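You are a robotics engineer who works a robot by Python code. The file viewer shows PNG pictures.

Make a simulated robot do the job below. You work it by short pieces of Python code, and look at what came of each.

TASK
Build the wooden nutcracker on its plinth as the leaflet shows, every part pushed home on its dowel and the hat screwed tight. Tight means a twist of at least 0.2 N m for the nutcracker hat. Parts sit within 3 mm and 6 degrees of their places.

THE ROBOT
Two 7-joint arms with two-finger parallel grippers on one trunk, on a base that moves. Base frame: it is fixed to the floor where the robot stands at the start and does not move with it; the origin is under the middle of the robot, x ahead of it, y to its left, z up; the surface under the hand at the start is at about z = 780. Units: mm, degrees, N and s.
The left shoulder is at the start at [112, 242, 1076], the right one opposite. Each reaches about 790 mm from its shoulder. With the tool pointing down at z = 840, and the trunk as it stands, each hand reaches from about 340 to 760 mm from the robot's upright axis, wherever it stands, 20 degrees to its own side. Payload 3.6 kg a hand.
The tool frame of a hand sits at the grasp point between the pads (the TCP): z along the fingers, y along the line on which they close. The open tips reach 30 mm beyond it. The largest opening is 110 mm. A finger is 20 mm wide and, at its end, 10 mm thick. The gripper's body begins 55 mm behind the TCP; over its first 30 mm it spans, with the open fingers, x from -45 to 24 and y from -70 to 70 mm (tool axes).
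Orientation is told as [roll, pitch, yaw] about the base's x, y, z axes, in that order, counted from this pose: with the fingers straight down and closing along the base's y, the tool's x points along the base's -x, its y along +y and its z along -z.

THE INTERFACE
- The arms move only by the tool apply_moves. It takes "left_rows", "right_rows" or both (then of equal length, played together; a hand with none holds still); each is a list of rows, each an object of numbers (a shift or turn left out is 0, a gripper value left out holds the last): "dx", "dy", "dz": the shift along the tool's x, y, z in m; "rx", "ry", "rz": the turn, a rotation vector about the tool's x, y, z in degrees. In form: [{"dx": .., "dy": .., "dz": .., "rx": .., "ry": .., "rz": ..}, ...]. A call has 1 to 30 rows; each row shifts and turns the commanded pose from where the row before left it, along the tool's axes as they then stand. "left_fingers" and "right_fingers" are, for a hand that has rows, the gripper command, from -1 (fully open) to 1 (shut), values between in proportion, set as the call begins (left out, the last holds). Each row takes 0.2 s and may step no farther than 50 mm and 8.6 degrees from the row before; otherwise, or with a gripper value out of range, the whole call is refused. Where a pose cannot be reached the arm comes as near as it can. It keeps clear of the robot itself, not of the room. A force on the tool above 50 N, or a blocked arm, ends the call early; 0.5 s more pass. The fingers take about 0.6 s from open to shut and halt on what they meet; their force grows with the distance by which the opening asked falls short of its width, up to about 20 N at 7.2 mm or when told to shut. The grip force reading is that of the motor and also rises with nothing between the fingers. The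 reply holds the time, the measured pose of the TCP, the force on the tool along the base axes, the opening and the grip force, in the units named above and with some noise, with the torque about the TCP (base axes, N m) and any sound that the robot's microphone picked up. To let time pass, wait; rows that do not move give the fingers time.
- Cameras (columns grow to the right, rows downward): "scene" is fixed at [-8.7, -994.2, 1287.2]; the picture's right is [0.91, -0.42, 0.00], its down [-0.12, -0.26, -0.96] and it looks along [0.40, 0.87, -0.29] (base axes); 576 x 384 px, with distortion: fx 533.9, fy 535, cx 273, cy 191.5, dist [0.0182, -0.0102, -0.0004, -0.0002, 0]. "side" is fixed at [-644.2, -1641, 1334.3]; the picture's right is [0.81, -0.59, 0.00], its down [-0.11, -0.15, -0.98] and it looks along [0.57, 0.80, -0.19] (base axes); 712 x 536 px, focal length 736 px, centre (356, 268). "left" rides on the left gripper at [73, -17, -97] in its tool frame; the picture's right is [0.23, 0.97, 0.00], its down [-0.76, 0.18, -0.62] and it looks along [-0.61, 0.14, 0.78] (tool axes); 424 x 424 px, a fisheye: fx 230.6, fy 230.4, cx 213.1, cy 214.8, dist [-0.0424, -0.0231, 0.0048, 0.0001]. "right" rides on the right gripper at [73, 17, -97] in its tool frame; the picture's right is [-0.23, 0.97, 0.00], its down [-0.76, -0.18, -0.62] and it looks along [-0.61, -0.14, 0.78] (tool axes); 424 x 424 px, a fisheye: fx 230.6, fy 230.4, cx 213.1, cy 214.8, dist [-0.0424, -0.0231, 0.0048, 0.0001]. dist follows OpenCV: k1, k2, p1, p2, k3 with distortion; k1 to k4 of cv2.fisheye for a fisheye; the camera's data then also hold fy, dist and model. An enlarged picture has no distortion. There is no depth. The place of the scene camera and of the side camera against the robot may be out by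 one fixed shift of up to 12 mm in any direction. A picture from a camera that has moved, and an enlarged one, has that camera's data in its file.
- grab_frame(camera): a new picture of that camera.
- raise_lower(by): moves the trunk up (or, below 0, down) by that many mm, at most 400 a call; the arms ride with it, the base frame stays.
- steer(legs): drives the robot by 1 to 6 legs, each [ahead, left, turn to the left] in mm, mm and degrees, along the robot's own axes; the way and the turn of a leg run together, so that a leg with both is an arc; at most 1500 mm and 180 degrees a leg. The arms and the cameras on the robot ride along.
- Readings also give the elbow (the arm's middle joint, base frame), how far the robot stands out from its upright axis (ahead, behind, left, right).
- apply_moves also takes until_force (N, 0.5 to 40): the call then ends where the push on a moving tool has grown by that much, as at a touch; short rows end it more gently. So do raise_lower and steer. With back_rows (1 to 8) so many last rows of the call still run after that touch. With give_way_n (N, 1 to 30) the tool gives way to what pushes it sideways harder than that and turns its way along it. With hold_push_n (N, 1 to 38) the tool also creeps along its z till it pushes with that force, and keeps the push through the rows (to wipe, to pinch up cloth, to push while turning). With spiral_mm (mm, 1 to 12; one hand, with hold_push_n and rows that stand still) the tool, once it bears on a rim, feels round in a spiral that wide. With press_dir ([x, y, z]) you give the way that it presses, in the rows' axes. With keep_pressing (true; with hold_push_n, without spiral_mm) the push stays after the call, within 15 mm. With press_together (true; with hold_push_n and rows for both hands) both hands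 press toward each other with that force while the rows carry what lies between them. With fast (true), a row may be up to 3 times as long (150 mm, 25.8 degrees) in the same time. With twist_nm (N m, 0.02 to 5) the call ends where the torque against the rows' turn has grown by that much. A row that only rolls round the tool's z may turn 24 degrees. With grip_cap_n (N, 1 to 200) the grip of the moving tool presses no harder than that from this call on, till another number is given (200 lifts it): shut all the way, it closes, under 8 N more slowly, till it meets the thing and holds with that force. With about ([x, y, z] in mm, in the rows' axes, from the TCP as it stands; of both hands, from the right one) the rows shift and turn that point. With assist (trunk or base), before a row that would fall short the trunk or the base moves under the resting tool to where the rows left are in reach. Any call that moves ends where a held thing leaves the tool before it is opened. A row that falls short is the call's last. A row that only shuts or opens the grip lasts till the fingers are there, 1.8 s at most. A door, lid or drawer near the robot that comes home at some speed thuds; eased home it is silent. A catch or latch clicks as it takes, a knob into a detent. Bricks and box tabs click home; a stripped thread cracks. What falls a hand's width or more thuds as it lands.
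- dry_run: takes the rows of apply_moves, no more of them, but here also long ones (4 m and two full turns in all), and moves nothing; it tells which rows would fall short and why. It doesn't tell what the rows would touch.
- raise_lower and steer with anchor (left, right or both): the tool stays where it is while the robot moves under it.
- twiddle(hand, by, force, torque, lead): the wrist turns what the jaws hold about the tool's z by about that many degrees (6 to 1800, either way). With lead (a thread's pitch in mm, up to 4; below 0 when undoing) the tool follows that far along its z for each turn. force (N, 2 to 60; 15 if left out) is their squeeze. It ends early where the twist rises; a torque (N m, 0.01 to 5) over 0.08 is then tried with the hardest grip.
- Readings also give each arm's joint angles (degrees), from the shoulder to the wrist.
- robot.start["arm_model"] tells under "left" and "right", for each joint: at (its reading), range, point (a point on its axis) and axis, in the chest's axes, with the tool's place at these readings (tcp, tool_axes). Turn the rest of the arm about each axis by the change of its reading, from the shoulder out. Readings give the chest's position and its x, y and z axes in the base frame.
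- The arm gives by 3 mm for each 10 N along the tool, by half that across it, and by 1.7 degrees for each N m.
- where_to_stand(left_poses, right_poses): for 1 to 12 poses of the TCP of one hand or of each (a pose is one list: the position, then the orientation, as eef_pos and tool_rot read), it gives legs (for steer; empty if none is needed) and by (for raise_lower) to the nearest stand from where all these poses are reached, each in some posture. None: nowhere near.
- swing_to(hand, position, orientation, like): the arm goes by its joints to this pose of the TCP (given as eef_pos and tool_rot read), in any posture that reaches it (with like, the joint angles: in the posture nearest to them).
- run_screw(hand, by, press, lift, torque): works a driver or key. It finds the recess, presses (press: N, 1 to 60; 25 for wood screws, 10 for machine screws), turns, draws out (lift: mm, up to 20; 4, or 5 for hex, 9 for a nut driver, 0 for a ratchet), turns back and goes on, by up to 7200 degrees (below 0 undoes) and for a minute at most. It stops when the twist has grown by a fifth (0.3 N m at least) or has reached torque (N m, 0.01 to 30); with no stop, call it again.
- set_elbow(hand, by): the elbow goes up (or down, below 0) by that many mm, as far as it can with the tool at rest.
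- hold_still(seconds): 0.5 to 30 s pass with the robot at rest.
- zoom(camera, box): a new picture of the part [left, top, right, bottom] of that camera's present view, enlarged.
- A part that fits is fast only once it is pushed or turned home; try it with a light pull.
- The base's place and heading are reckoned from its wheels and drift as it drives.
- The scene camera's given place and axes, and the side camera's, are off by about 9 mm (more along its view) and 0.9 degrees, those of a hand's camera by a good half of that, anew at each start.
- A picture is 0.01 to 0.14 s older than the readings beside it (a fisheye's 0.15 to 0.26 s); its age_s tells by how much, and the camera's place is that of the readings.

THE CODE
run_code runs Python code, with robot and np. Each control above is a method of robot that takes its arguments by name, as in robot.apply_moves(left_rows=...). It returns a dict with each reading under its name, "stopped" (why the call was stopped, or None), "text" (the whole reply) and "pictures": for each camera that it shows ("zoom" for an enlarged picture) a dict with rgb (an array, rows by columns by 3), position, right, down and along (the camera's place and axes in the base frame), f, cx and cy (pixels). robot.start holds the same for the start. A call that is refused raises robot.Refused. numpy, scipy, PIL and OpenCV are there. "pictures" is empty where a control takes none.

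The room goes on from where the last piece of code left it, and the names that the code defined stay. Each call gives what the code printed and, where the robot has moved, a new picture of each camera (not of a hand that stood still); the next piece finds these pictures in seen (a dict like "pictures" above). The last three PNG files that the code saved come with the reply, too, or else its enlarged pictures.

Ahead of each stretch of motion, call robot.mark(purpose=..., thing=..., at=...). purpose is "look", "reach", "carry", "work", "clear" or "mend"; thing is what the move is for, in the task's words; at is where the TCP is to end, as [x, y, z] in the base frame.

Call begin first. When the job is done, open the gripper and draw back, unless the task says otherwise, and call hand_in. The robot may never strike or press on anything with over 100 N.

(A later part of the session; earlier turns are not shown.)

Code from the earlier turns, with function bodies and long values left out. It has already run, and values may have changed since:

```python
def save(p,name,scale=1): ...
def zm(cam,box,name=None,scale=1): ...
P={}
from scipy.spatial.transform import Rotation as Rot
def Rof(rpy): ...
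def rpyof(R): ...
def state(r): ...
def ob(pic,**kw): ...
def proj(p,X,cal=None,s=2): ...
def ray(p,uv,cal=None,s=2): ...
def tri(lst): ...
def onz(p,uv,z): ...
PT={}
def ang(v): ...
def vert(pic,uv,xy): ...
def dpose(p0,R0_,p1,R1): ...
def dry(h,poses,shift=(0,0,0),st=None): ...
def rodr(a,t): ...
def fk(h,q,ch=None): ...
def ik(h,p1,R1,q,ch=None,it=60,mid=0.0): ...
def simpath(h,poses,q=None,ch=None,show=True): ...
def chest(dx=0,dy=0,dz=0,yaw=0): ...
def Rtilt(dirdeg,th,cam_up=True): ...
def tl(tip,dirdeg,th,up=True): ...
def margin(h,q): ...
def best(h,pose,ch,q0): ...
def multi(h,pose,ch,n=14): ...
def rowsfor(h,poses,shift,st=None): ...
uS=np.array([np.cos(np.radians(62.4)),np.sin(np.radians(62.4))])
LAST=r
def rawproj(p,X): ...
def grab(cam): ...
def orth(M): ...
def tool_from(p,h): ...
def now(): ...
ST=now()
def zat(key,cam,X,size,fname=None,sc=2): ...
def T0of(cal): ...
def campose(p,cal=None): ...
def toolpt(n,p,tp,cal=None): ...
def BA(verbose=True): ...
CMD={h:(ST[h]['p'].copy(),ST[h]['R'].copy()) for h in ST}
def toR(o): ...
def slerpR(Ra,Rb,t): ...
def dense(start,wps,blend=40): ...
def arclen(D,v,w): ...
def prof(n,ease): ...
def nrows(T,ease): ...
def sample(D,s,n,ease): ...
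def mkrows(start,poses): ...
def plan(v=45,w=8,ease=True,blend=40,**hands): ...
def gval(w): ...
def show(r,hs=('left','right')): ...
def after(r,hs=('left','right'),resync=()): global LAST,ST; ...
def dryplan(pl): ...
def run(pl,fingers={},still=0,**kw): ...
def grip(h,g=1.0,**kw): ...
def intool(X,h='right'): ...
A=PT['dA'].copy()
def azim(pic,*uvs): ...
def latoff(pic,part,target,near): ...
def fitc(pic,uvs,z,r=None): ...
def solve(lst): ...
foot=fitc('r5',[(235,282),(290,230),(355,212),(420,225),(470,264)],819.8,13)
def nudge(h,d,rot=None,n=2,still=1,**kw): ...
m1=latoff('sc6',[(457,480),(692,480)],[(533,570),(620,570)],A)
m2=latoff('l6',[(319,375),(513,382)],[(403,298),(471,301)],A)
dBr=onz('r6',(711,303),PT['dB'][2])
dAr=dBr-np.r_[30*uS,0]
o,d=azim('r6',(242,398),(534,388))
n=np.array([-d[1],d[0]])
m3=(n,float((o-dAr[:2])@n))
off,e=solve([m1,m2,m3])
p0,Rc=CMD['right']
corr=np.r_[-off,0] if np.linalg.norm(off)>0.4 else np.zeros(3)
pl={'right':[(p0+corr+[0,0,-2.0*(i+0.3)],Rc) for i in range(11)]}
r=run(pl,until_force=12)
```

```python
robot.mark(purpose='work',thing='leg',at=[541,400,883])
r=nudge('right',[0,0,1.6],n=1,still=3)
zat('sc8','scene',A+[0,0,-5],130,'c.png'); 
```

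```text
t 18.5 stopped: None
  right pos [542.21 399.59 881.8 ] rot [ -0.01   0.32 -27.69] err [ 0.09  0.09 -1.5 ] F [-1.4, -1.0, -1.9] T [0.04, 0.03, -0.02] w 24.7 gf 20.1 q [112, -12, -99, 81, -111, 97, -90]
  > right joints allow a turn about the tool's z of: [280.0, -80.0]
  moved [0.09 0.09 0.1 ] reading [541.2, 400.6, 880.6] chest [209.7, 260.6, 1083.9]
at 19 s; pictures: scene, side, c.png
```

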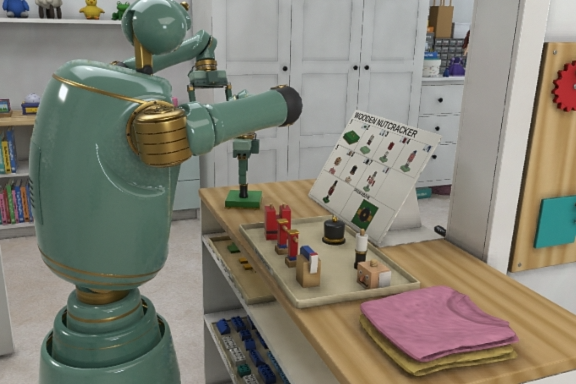

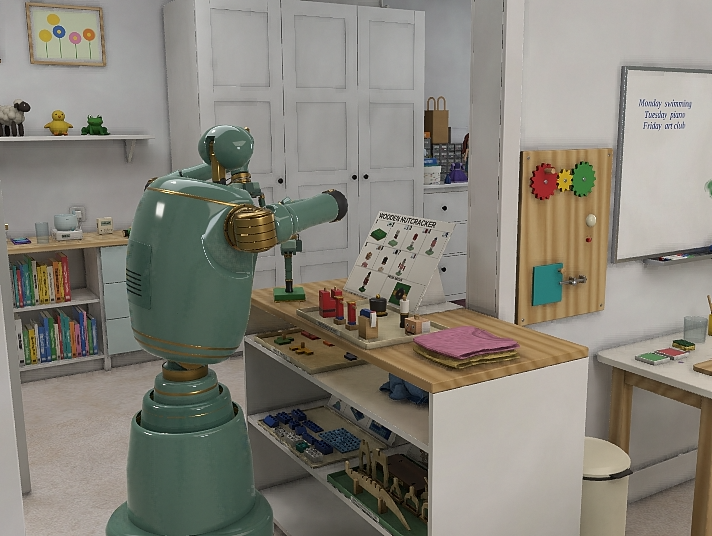

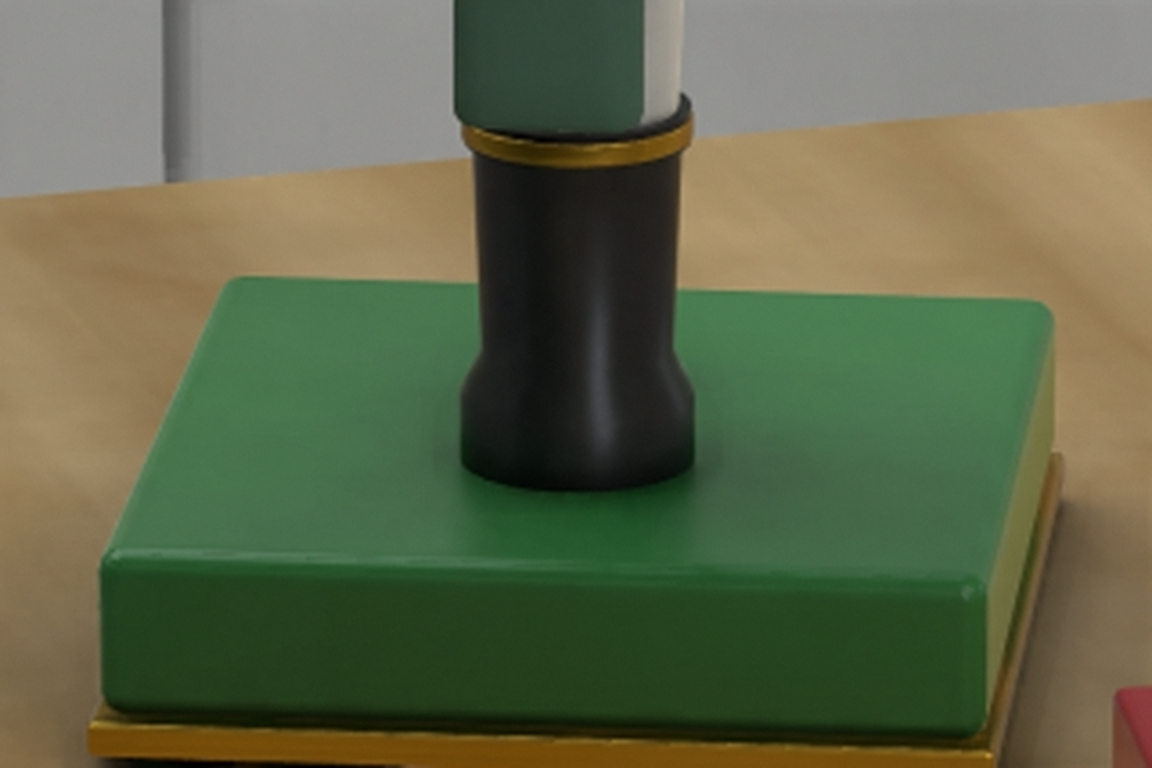

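```python
robot.mark(purpose='clear',thing='leg',at=[541,400,945])
r=grip('right',gval(50))
p0,Rc=CMD['right']; L2=PT['L2']
pl=plan(right=[(p0+[0,0,75],Rc,35),(np.r_[L2[:2],950],[0,0,-70],45),(np.r_[L2[:2],858],[0,0,-70])])
print(len(pl['right']),dryplan(pl))
robot.mark(purpose='reach',thing='leg',at=[618,-99,858])
r=run(pl)
zat('r9','right',L2-[0,0,30],80,'a.png'); zat('sc9','scene',L2+[0,0,-30],150,'b.png'); zat('l9','left',A+[0,5,45],130,'c.png')
print(proj(P['r9'],L2))
```

```text
t 19.1 stopped: None
  right pos [541.95 400.79 881.13] rot [  0.07  -0.12 -27.68] err [-0.17  1.28 -2.17] F [0.8, 0.4, -0.9] T [0.01, -0.01, 0.01] w 49.6 gf 0.2 q [112, -13, -99, 81, -111, 97, -89]
  > right joints allow a turn about the tool's z of: [280.0, -80.0]
17 every row is in reach
t 22.9 stopped: None
  right pos [618.67 -98.06 859.  ] rot [  0.08  -0.64 -69.6 ] err [0.43 1.01 1.  ] F [-0.4, -0.2, 0.2] T [-0.02, -0.01, -0.02] w 49.6 gf 0.0 q [116, 66, -109, 106, -118, 96, -100]
  > right joints allow a turn about the tool's z of: [280.0, -70.0]
[425.39 636.98]
at 23 s; pictures: scene, right, side, a.png, b.png, c.png
```

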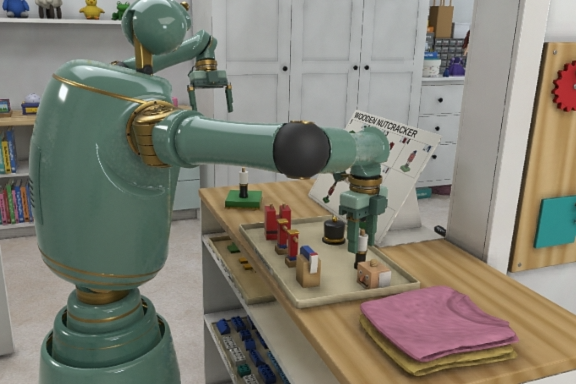

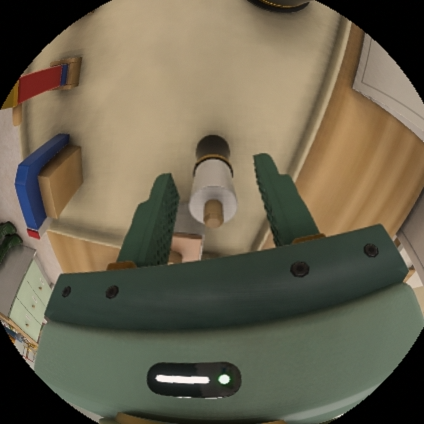

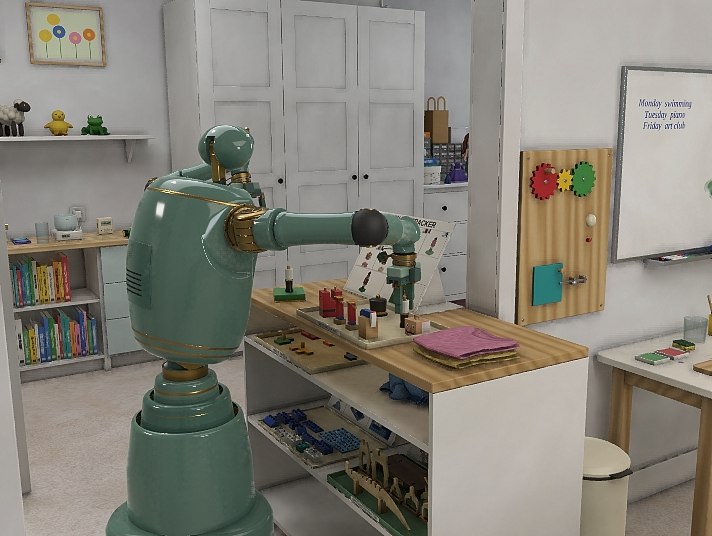

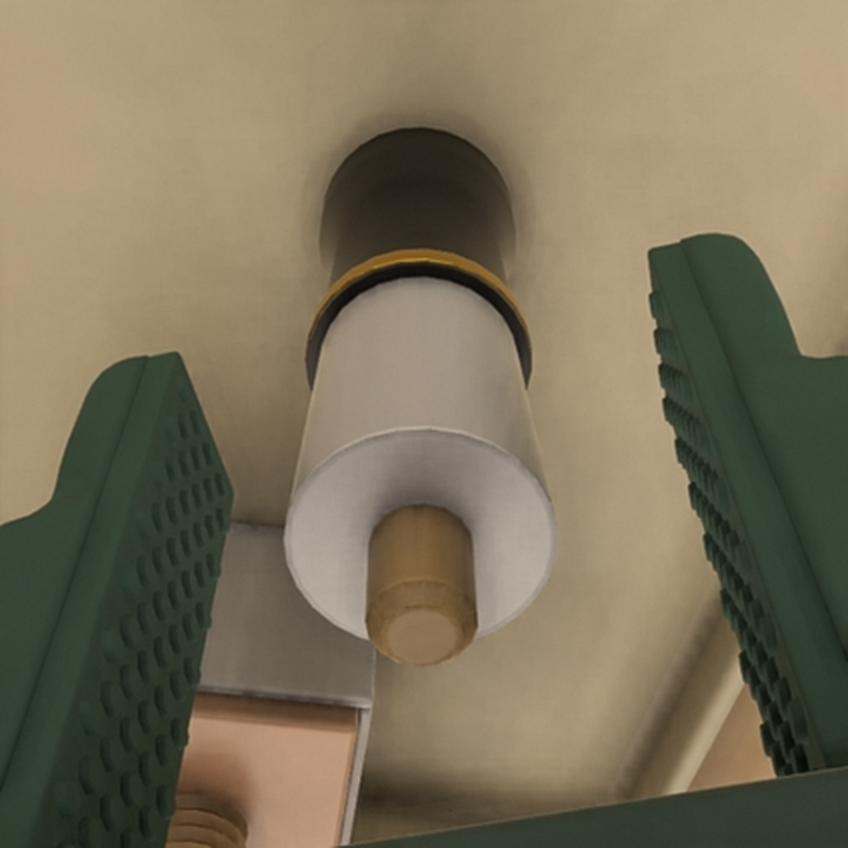

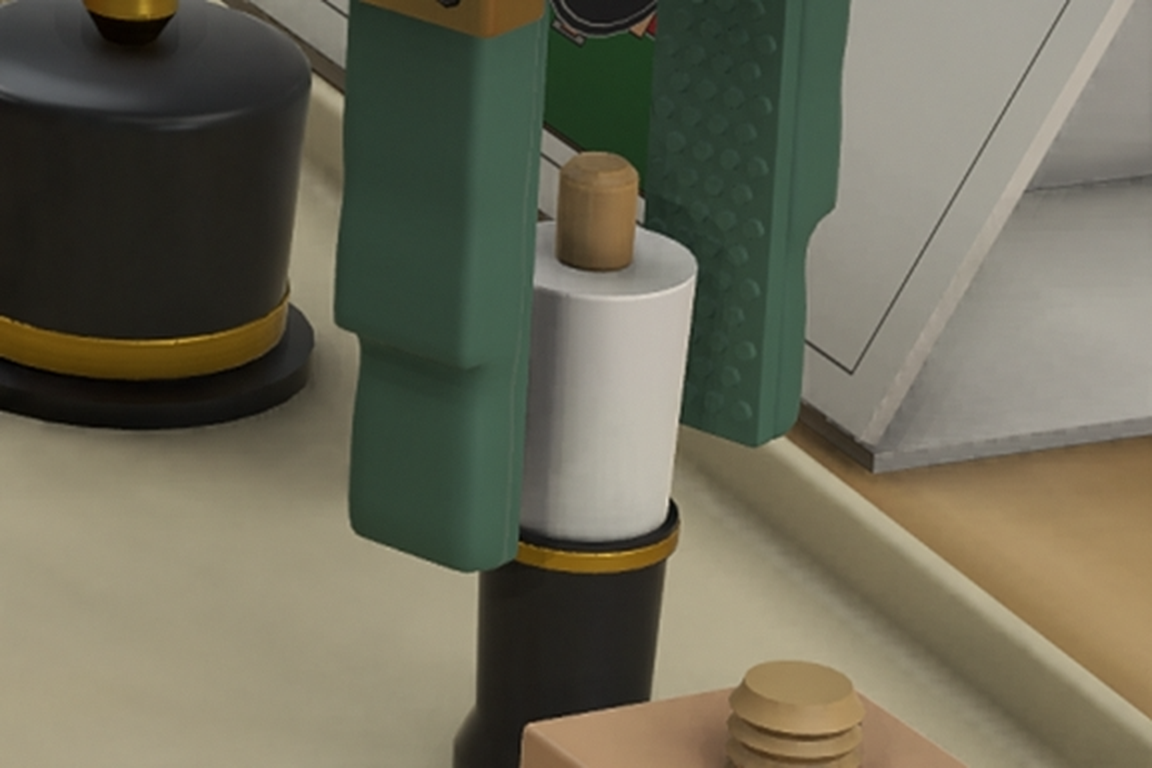

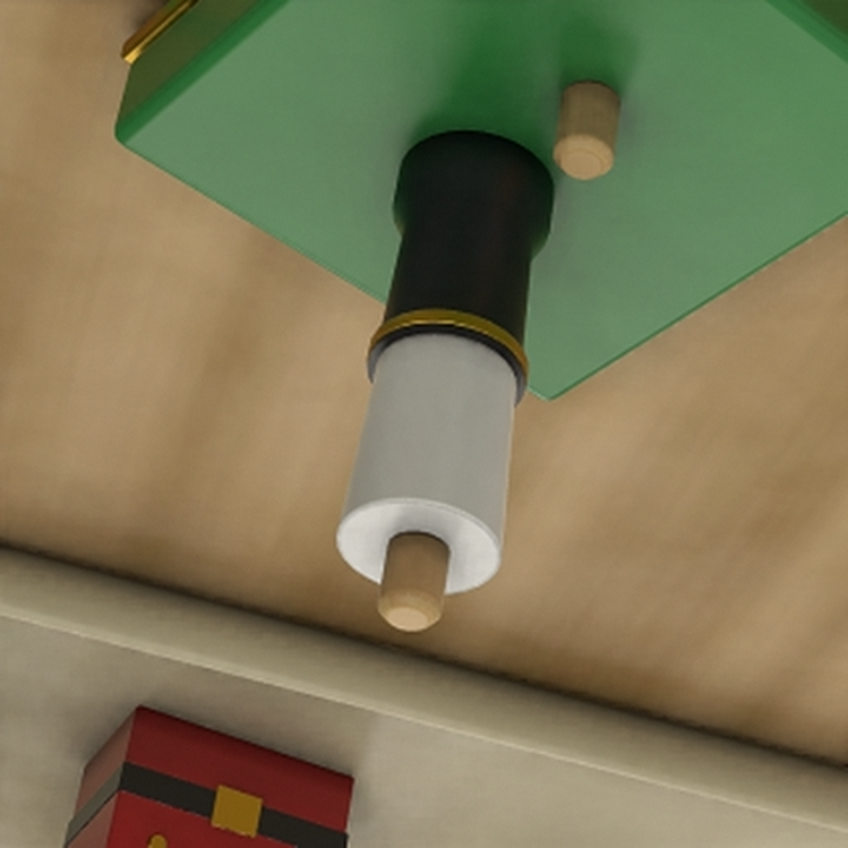

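```python
CMD['right']=(CMD['right'][0]+[0.2,0.7,0.3],Rof([0,0,-27.6])@Rof([0.03,0.31,-27.73]).T@CMD['right'][1]); print(rpyof(CMD['right'][1]))
def run(pl,fingers={},still=0,**kw):
    n=len(next(iter(pl.values()))); assert n+still<=30,n
    a={h+'_rows':mkrows(CMD[h],pl[h])+[{'dx':0.0}]*still for h in pl}
    a.update({h+'_fingers':g for h,g in fingers.items()})
    r=robot.apply_moves(**a,**kw); old=dict(CMD)
    for h in pl: CMD[h]=pl[h][-1]
    after(r,tuple(pl))
    for h in pl:
        meas=(ST[h]['p']+np.array(r[h+'_eef_pos']))/2
        if 'hold_push_n' in kw or 'give_way_n' in kw: CMD[h]=(meas,CMD[h][1])
        elif r['stopped']:
            L=[old[h]]+pl[h]; bestd=1e9
            for a_,b_ in zip(L,L[1:]):
                v=b_[0]-a_[0]; t=np.clip((meas-a_[0])@v/max(v@v,1e-9),0,1); q=a_[0]+t*v; d=np.linalg.norm(q-meas)
                if d<bestd: bestd=d; CMD[h]=(q,slerpR(a_[1],b_[1],t))
    return r
r=grip('right')
zat('r10','right',L2-[0,0,30],80,'a.png')
```

```text
[  0.19  -0.25 -69.87]
t 23.6 stopped: None
  right pos [618.82 -97.92 859.35] rot [  0.11  -0.69 -69.62] err [0.38 0.45 1.05] F [1.0, -0.4, 1.5] T [-0.03, -0.02, 0.0] w 24.5 gf 20.2 q [116, 66, -109, 106, -118, 96, -100]
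  > right joints allow a turn about the tool's z of: [280.0, -70.0]
at 24 s; pictures: scene, right, side, a.png
```

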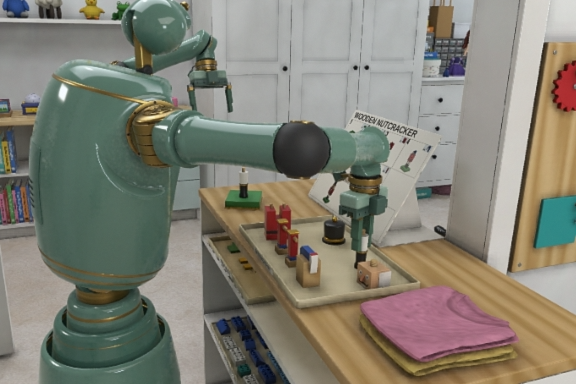

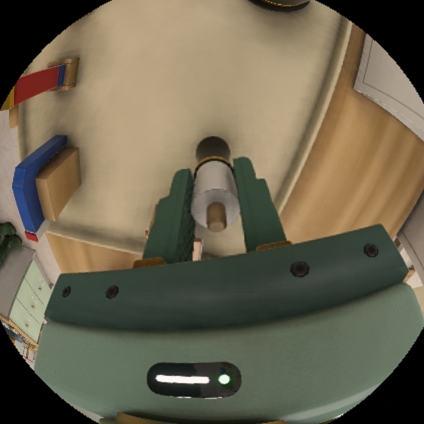

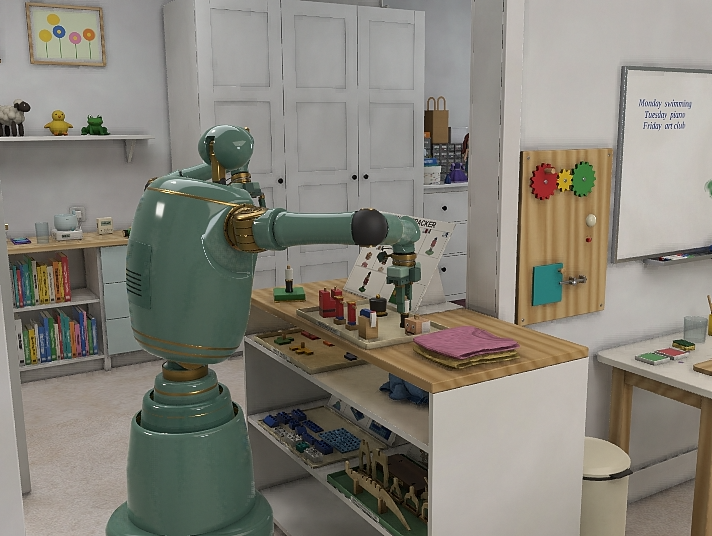

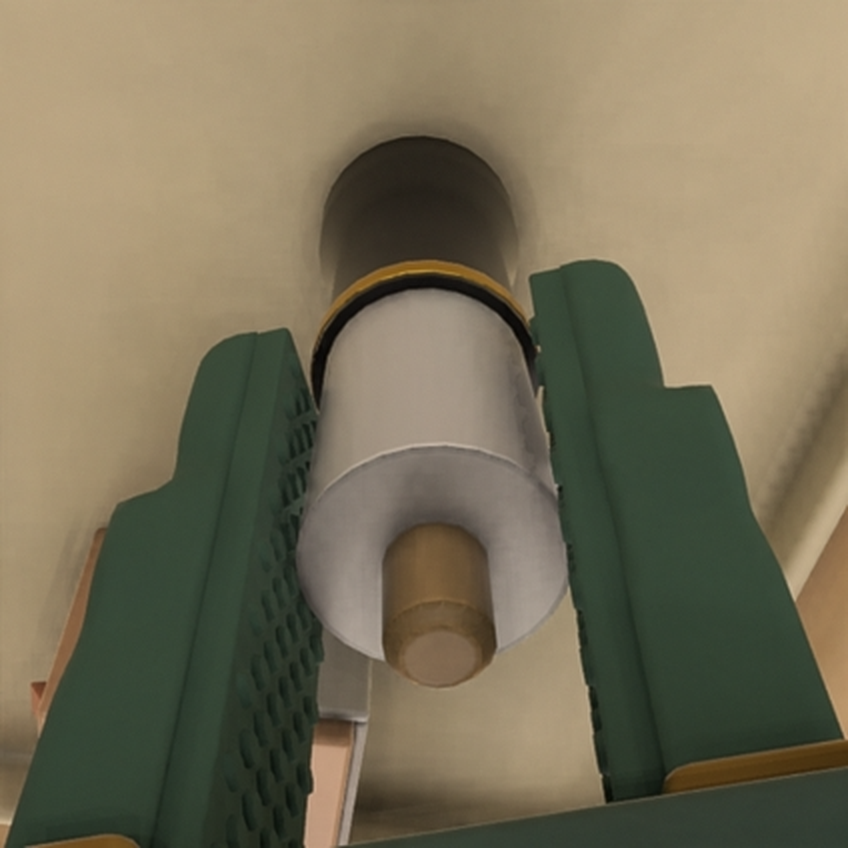

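```python
top=intool(onz('r10',(440,655),L2[2])); ft=intool(np.r_[fitc('r10',[(340,181),(375,148),(418,136),(465,149),(497,180)],783.7,13)[0],783.7])
print('top',top,'foot',ft)
ax=(ft-top)/np.linalg.norm(ft-top); print('tilt deg',np.degrees(ax[:2]))
Rn=Rof([0,0,-117.6]); w=np.cross(Rn@ax,[0,0,-1]); Rp=Rot.from_rotvec(w*0.8).as_matrix()@Rn
Arep=np.array([541.6,399.4]); Brep=Arep+30*uS
tcp=np.r_[Brep,823.8]-Rp@ft; print(tcp,rpyof(Rp))
p0,Rc=CMD['right']
pl=plan(right=[(np.r_[p0[:2],990],Rc,55),(np.r_[tcp[:2]+8*uS,990],Rp,30),(np.r_[tcp[:2]+1*uS,tcp[2]+12],Rp,5),(tcp,Rp)])
print(len(pl['right']),dryplan(pl))
robot.mark(purpose='carry',thing='leg',at=[555,426,881])
r=run(pl,still=1)
B=PT['dB']
zat('r11','right',B+[0,0,10],70,'a.png'); zat('l11','left',B+[0,0,10],80,'b.png'); zat('sc11','scene',B+[0,0,15],130,'c.png')
```

```text
top [ -3.56  -0.03 -12.46] foot [-1.28 -1.18 75.67]
tilt deg [ 1.48 -0.75]
[557.17 428.33 899.44] [   0.6    -1.18 -117.61]
18 every row is in reach
t 27.5 stopped: None
  right pos [557.65 428.31 901.02] rot [   0.59   -1.38 -117.61] err [ 0.49 -0.01  1.58] F [0.0, -0.8, -0.6] T [0.0, 0.02, 0.0] w 24.5 gf 20.0 q [110, -19, -94, 68, -118, 107, -10]
  > right joints allow a turn about the tool's z of: [200.0, -160.0]
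at 28 s; pictures: scene, right, side, a.png, b.png, c.png
```

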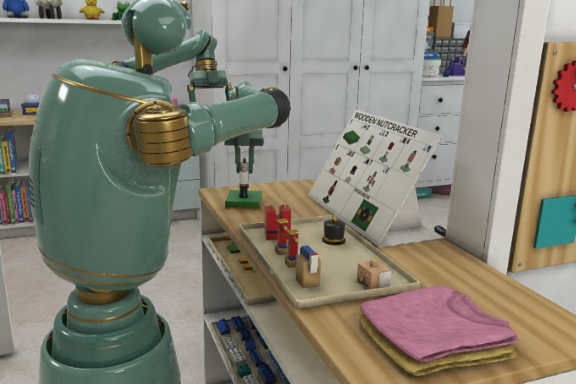

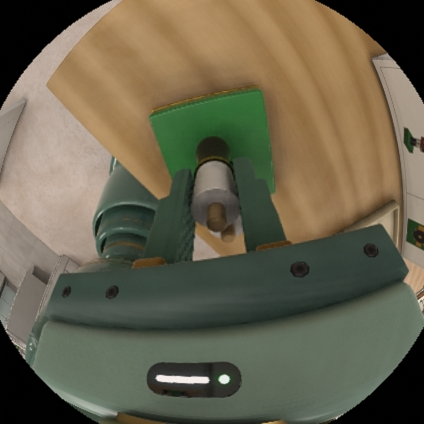

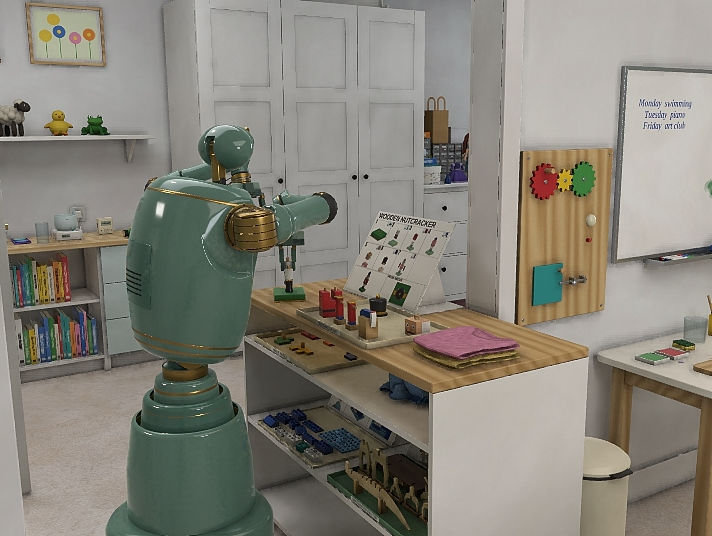

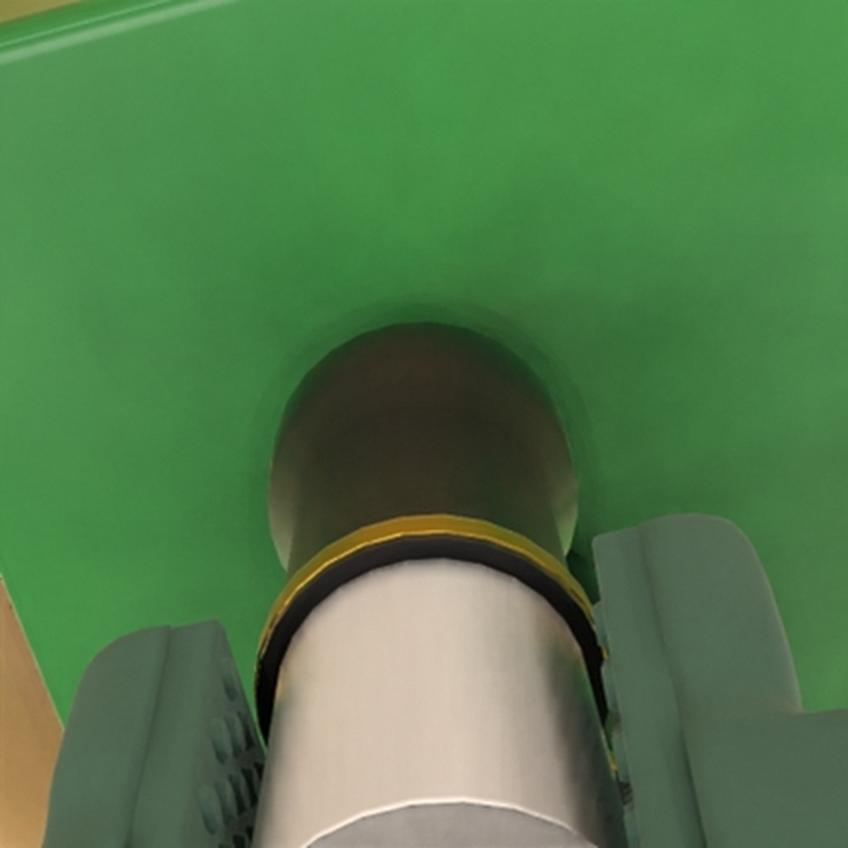

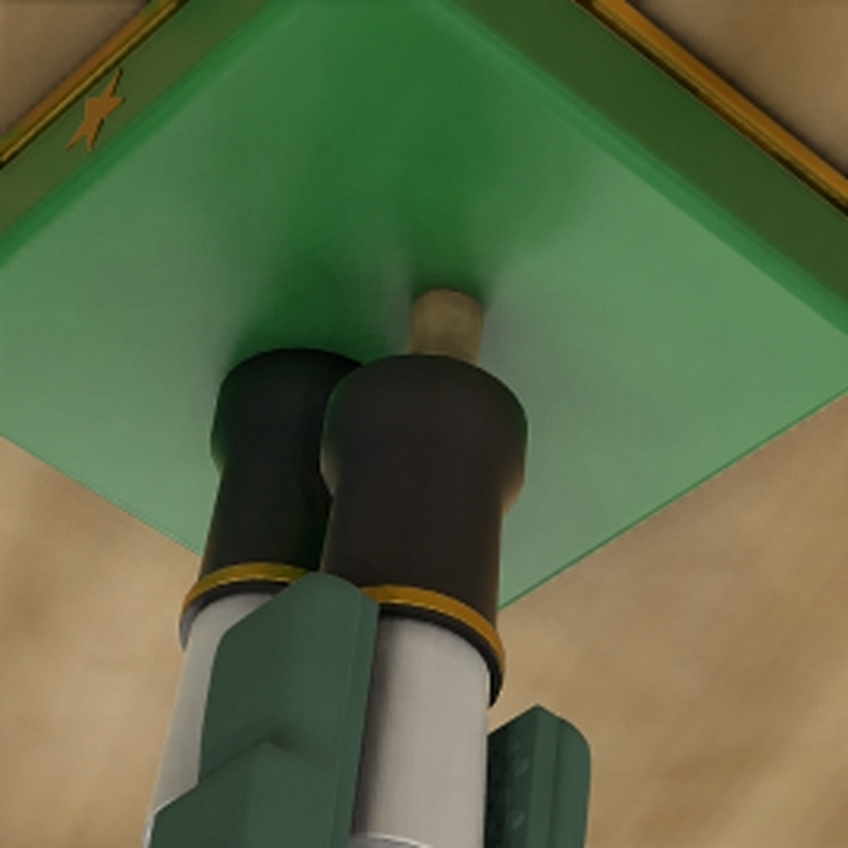

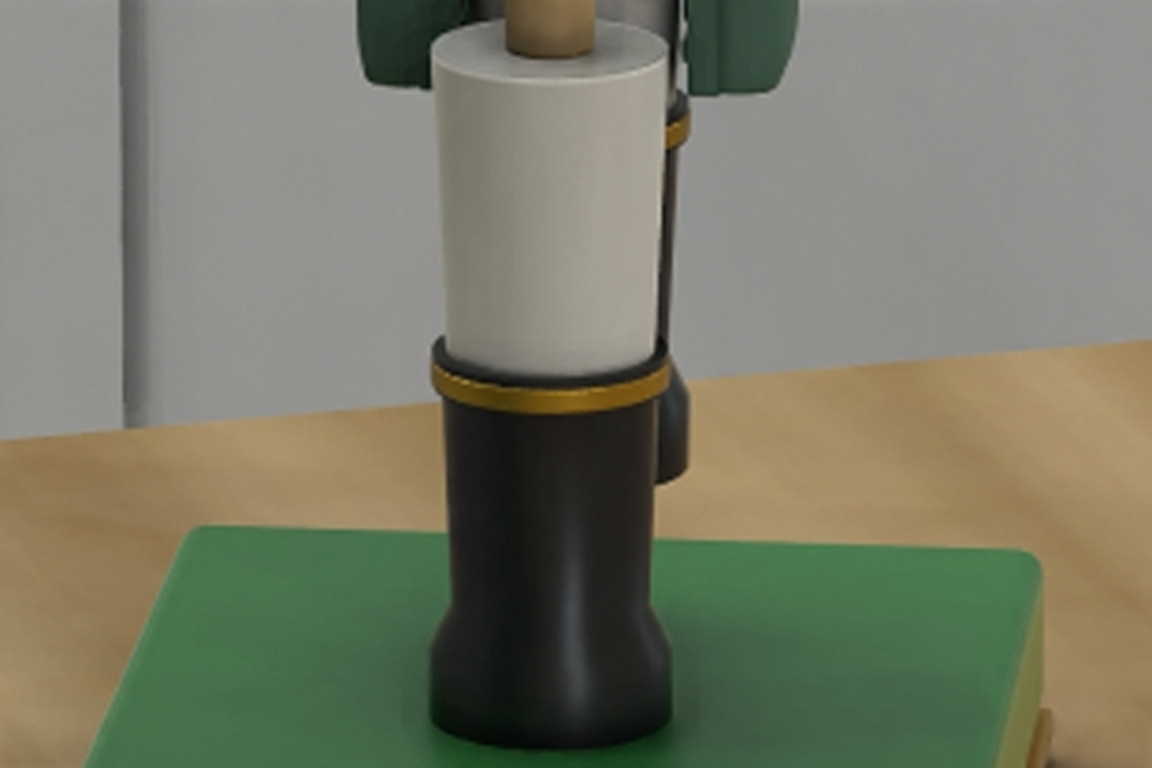

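```python
n,v=latoff('sc11',[(690,440)],[(690,440)],B)
o,d1=azim('sc11',(690,440)); _,d2=azim('sc4',(562,490),(646,490)); n=np.array([-d2[1],d2[0]]); m1=(n,float(np.linalg.norm(B[:2]-o)*(d1@n))+13)
m2=latoff('l11',[(324,420),(527,428)],[(412,322),(484,325)],B)
print(m1,m2,solve([m1,m2]))
zat('r12','right',B+[0,0,-20],150,'a.png')
print('foot z',vert('sc11',(690,468),B[:2]+13*np.array([0.93,-0.37])))
```

```text
(array([-0.93,  0.37]), 0.5608572264402714) (array([0.99, 0.15]), -1.191078609894732) (array([-1.04, -1.1 ]), array([-0., -0.]))
foot z (array([569.07, 423.12, 824.23]), array(0.38))
at 28 s; pictures: a.png
```

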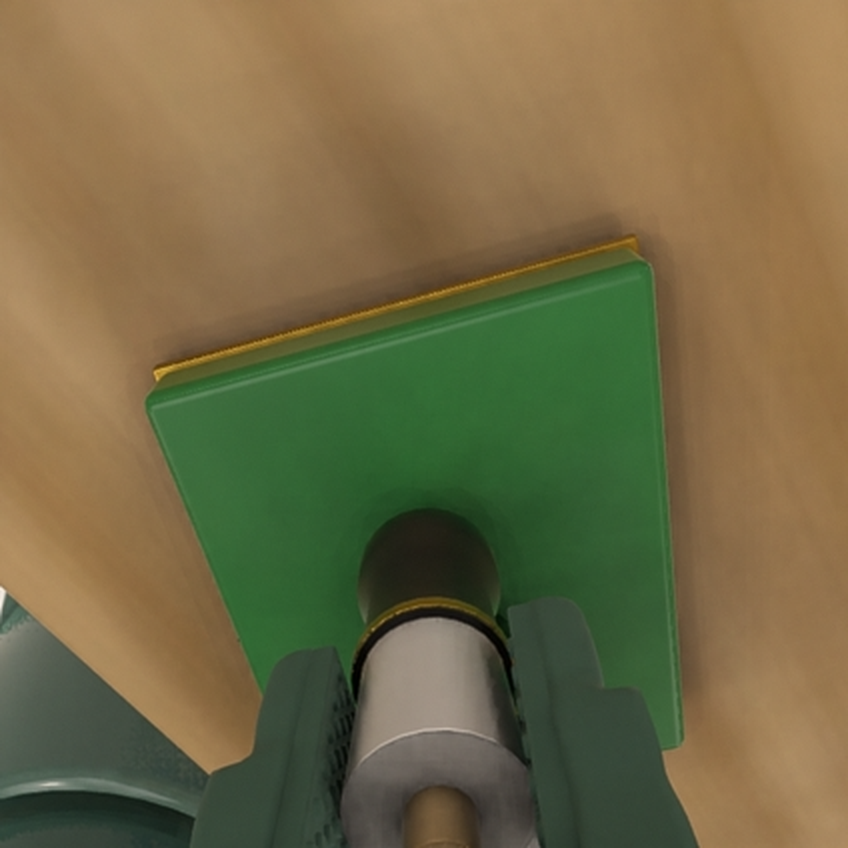

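```python
g1=onz('r12',(153,370),782.0); g2=onz('r12',(636,235),782.0); print(g1,g2,np.linalg.norm(g1-g2),ang(g1-g2))
Bc=(g1+g2)[:2]/2-(50.75-15)*uS
foot=fitc('r11',[(291,401),(345,346),(420,322),(490,337),(548,387)],824.2,13); print(Bc,foot,foot[0]-Bc)
print('model: centre to near gold edge',((PT['dA']+PT['dB'])[:2]/2-(PT['gNL']+PT['gNR'])[:2]/2)@uS, np.linalg.norm(PT['gNL']-PT['gNR']))
```

```text
[529.95 484.05 782.  ] [620.87 437.12 782.  ] 102.31430146830822 152.6963993200243
[558.85 428.9 ] (array([555.85, 425.54]), array([ 0.21, -0.13, -0.05, -0.02,  0.15])) [-3.   -3.36]
model: centre to near gold edge 55.476103322835336 101.56161819363079
at 28 s; pictures: none, as the robot has not moved
```

```python
for dz in(0,1.3):
    c1=onz('r12',(145,402),804.3+dz); c2=onz('r12',(653,261),804.3+dz); c3=onz('r12',(684,747),804.3+dz)
    Bc=(c1+c3)[:2]/2+15*uS; foot=fitc('r11',[(291,401),(345,346),(420,322),(490,337),(548,387)],824.2+dz,13)[0]
    print(np.linalg.norm(c1-c2),np.linalg.norm(c2-c3),ang(c2-c3),Bc,foot-Bc,(foot-Bc)@uS)
```

```text
98.11272060890047 107.96097242635042 62.26001978899048 [557.3  424.62] [-1.45  0.92] 0.14587352176212653
97.44503029884314 107.22626142551306 62.26001978899051 [557.65 425.11] [-1.52  0.78] -0.018742518839455338
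at 28 s; pictures: none, as the robot has not moved
```

```python
robot.mark(purpose='work',thing='leg',at=[558,428,881])
p0,Rc=CMD['right']; corr=np.array([1.07,-0.1,0])
pl={'right':[(p0+corr+[0,0,-z],Rc) for z in np.r_[1.5,np.arange(3.5,28,2.0)]]}
r=run(pl,until_force=12)
print(r['right_eef_pos'])
zat('l13','left',B+[0,0,10],80,'b.png'); zat('sc13','scene',B+[0,0,30],170,'c.png')
```

```text
t 30.7 stopped: stopped in row 13 (right hand): the force on the tool changed by as much as was asked; the commanded pose now lies on the row's line, as far along as the tool got
  right pos [557.74 427.44 880.36] rot [   0.49   -1.47 -117.71] err [-0.49 -0.79  8.43] F [-2.0, -1.2, 2.2] T [-0.01, 0.04, -0.02] w 24.5 gf 20.0 q [108, -19, -95, 68, -118, 105, -9]
  > right joints allow a turn about the tool's z of: [200.0, -160.0]
  > heard: snap
  > stopped in row 13 (right hand): the force on the tool changed by as much as was asked; the commanded pose now lies on the row's line, as far along as the tool got
[557.7, 428.2, 880.5]
at 31 s; pictures: scene, right, side, b.png, c.png
```

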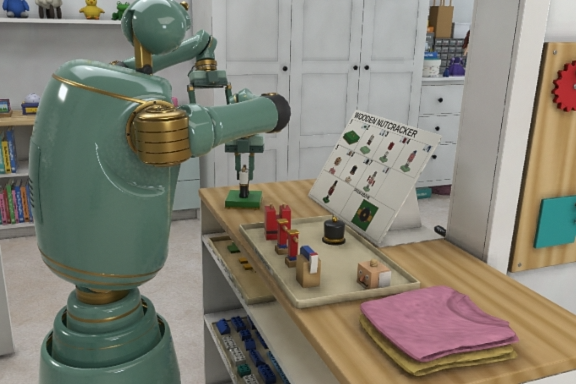

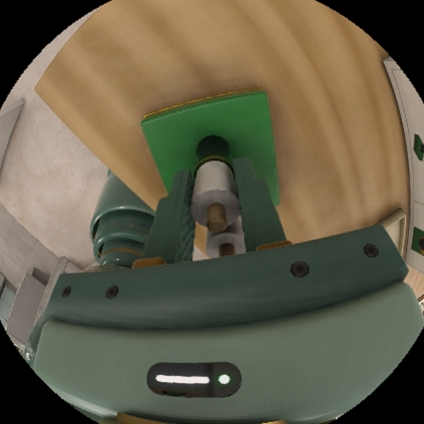

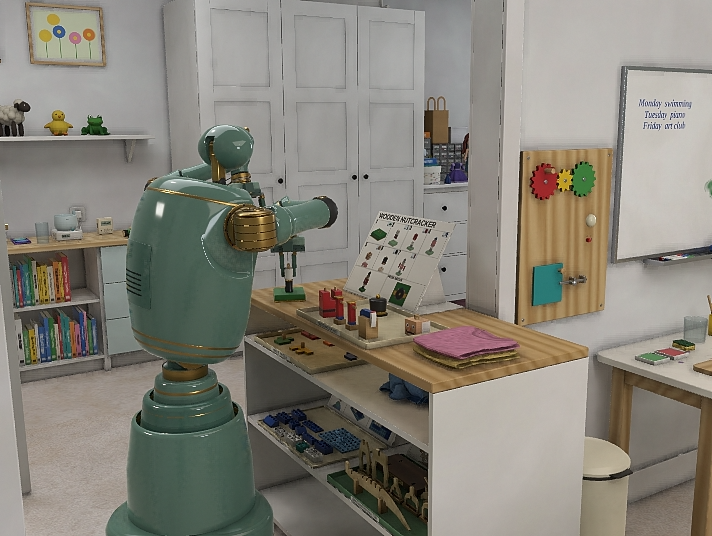

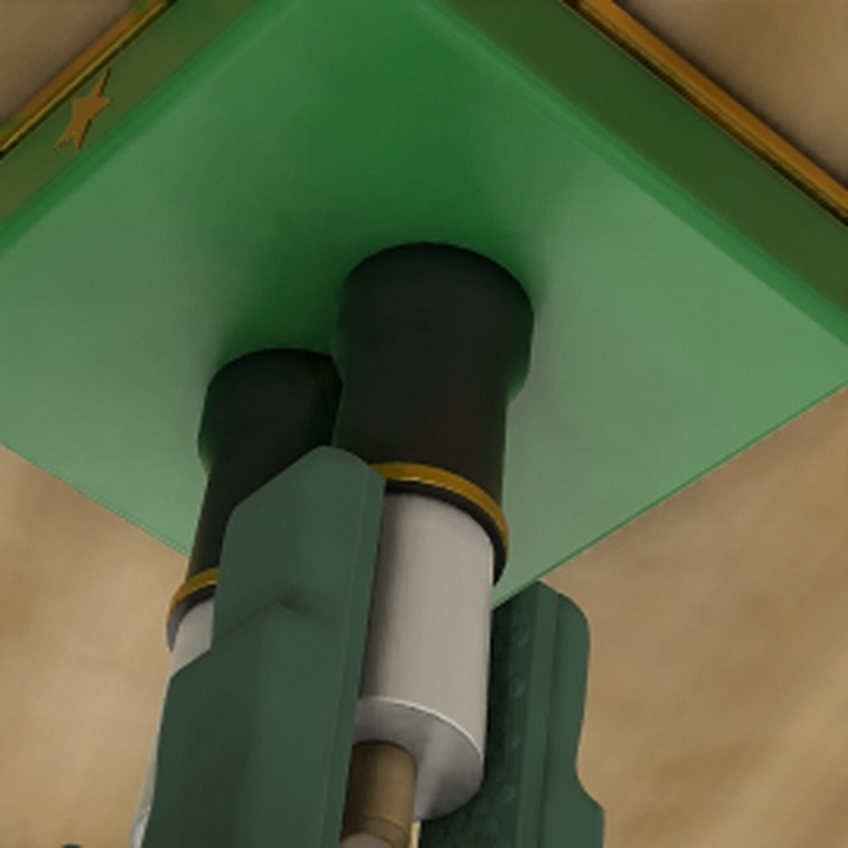

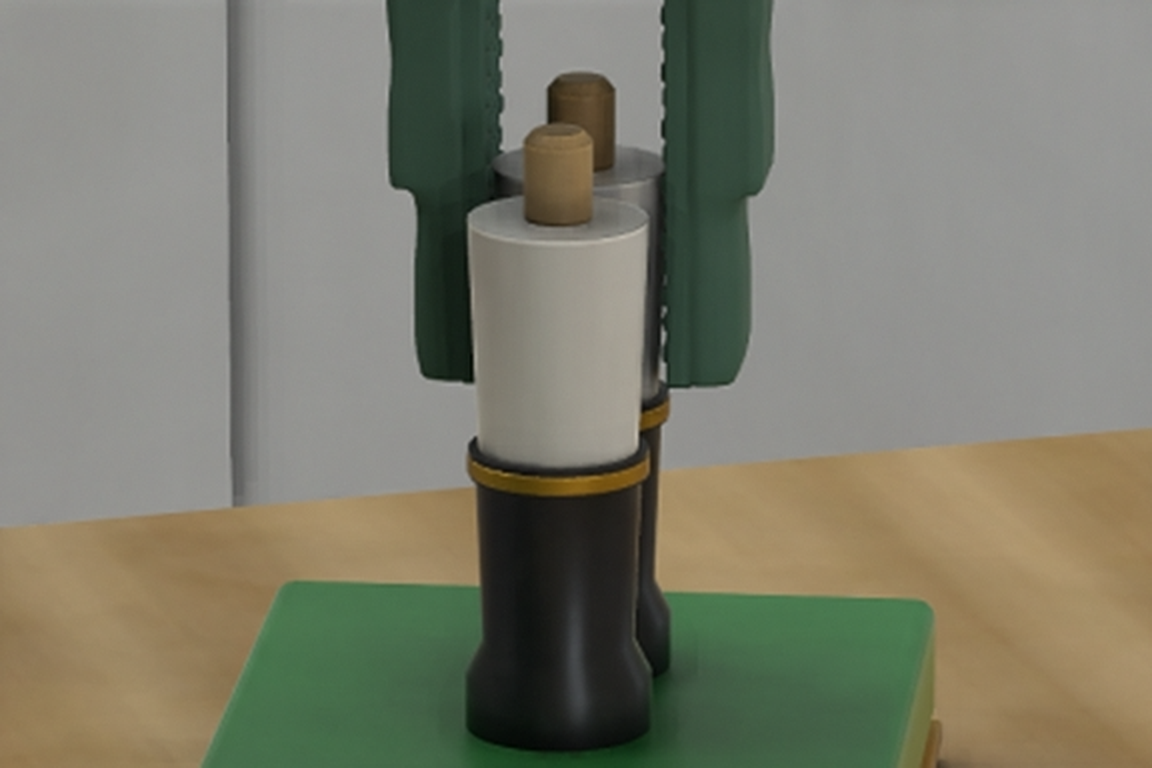

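```python
robot.mark(purpose='clear',thing='leg',at=[557,428,950])
r=grip('right',gval(84))
p0,Rc=CMD['right']; TC=(PT['T1']+PT['T2'])/2; ty=ang(PT['t2FR']+PT['t2NR']-PT['t1FL']-PT['t1NL']); print(TC,ty,ang(PT['T2']-PT['T1']))
Rt=Rof([0,0,ty-90])
pl=plan(right=[(p0+[0,0,75],Rc,35),(np.r_[TC[:2],945],Rt,45),(np.r_[TC[:2],852],Rt)])
print(len(pl['right']),dryplan(pl))
robot.mark(purpose='reach',thing='torso',at=[526,131,852])
r=run(pl,still=1)
zat('r14','right',TC-[0,0,25],110,'a.png'); zat('sc14','scene',TC+[0,0,-30],170,'b.png'); zat('l14','left',B+[-7,-13,55],130,'c.png')
print(proj(P['r14'],[PT['T1'],PT['T2']]))
```

```text
t 31.4 stopped: None
  right pos [557.71 429.39 881.07] rot [   0.5    -1.55 -117.69] err [-0.52  1.17  0.64] F [-0.6, 0.1, -1.2] T [0.01, -0.02, 0.01] w 83.9 gf 0.0 q [108, -19, -95, 68, -118, 105, -9]
  > right joints allow a turn about the tool's z of: [200.0, -160.0]
[526.48 131.54 870.61] -15.457789756686743 -15.78895843743581
12 every row is in reach
t 34.2 stopped: None
  right pos [525.21 129.42 854.4 ] rot [   0.      0.08 -105.53] err [-1.27 -2.12  2.4 ] F [0.2, 0.8, -0.2] T [0.03, 0.02, 0.02] w 83.9 gf 0.0 q [107, 39, -99, 128, -124, 100, -16]
  > right joints allow a turn about the tool's z of: [220.0, -160.0]
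[[308.27 578.28]
 [538.24 537.5 ]]
at 34 s; pictures: scene, right, side, a.png, b.png, c.png
```

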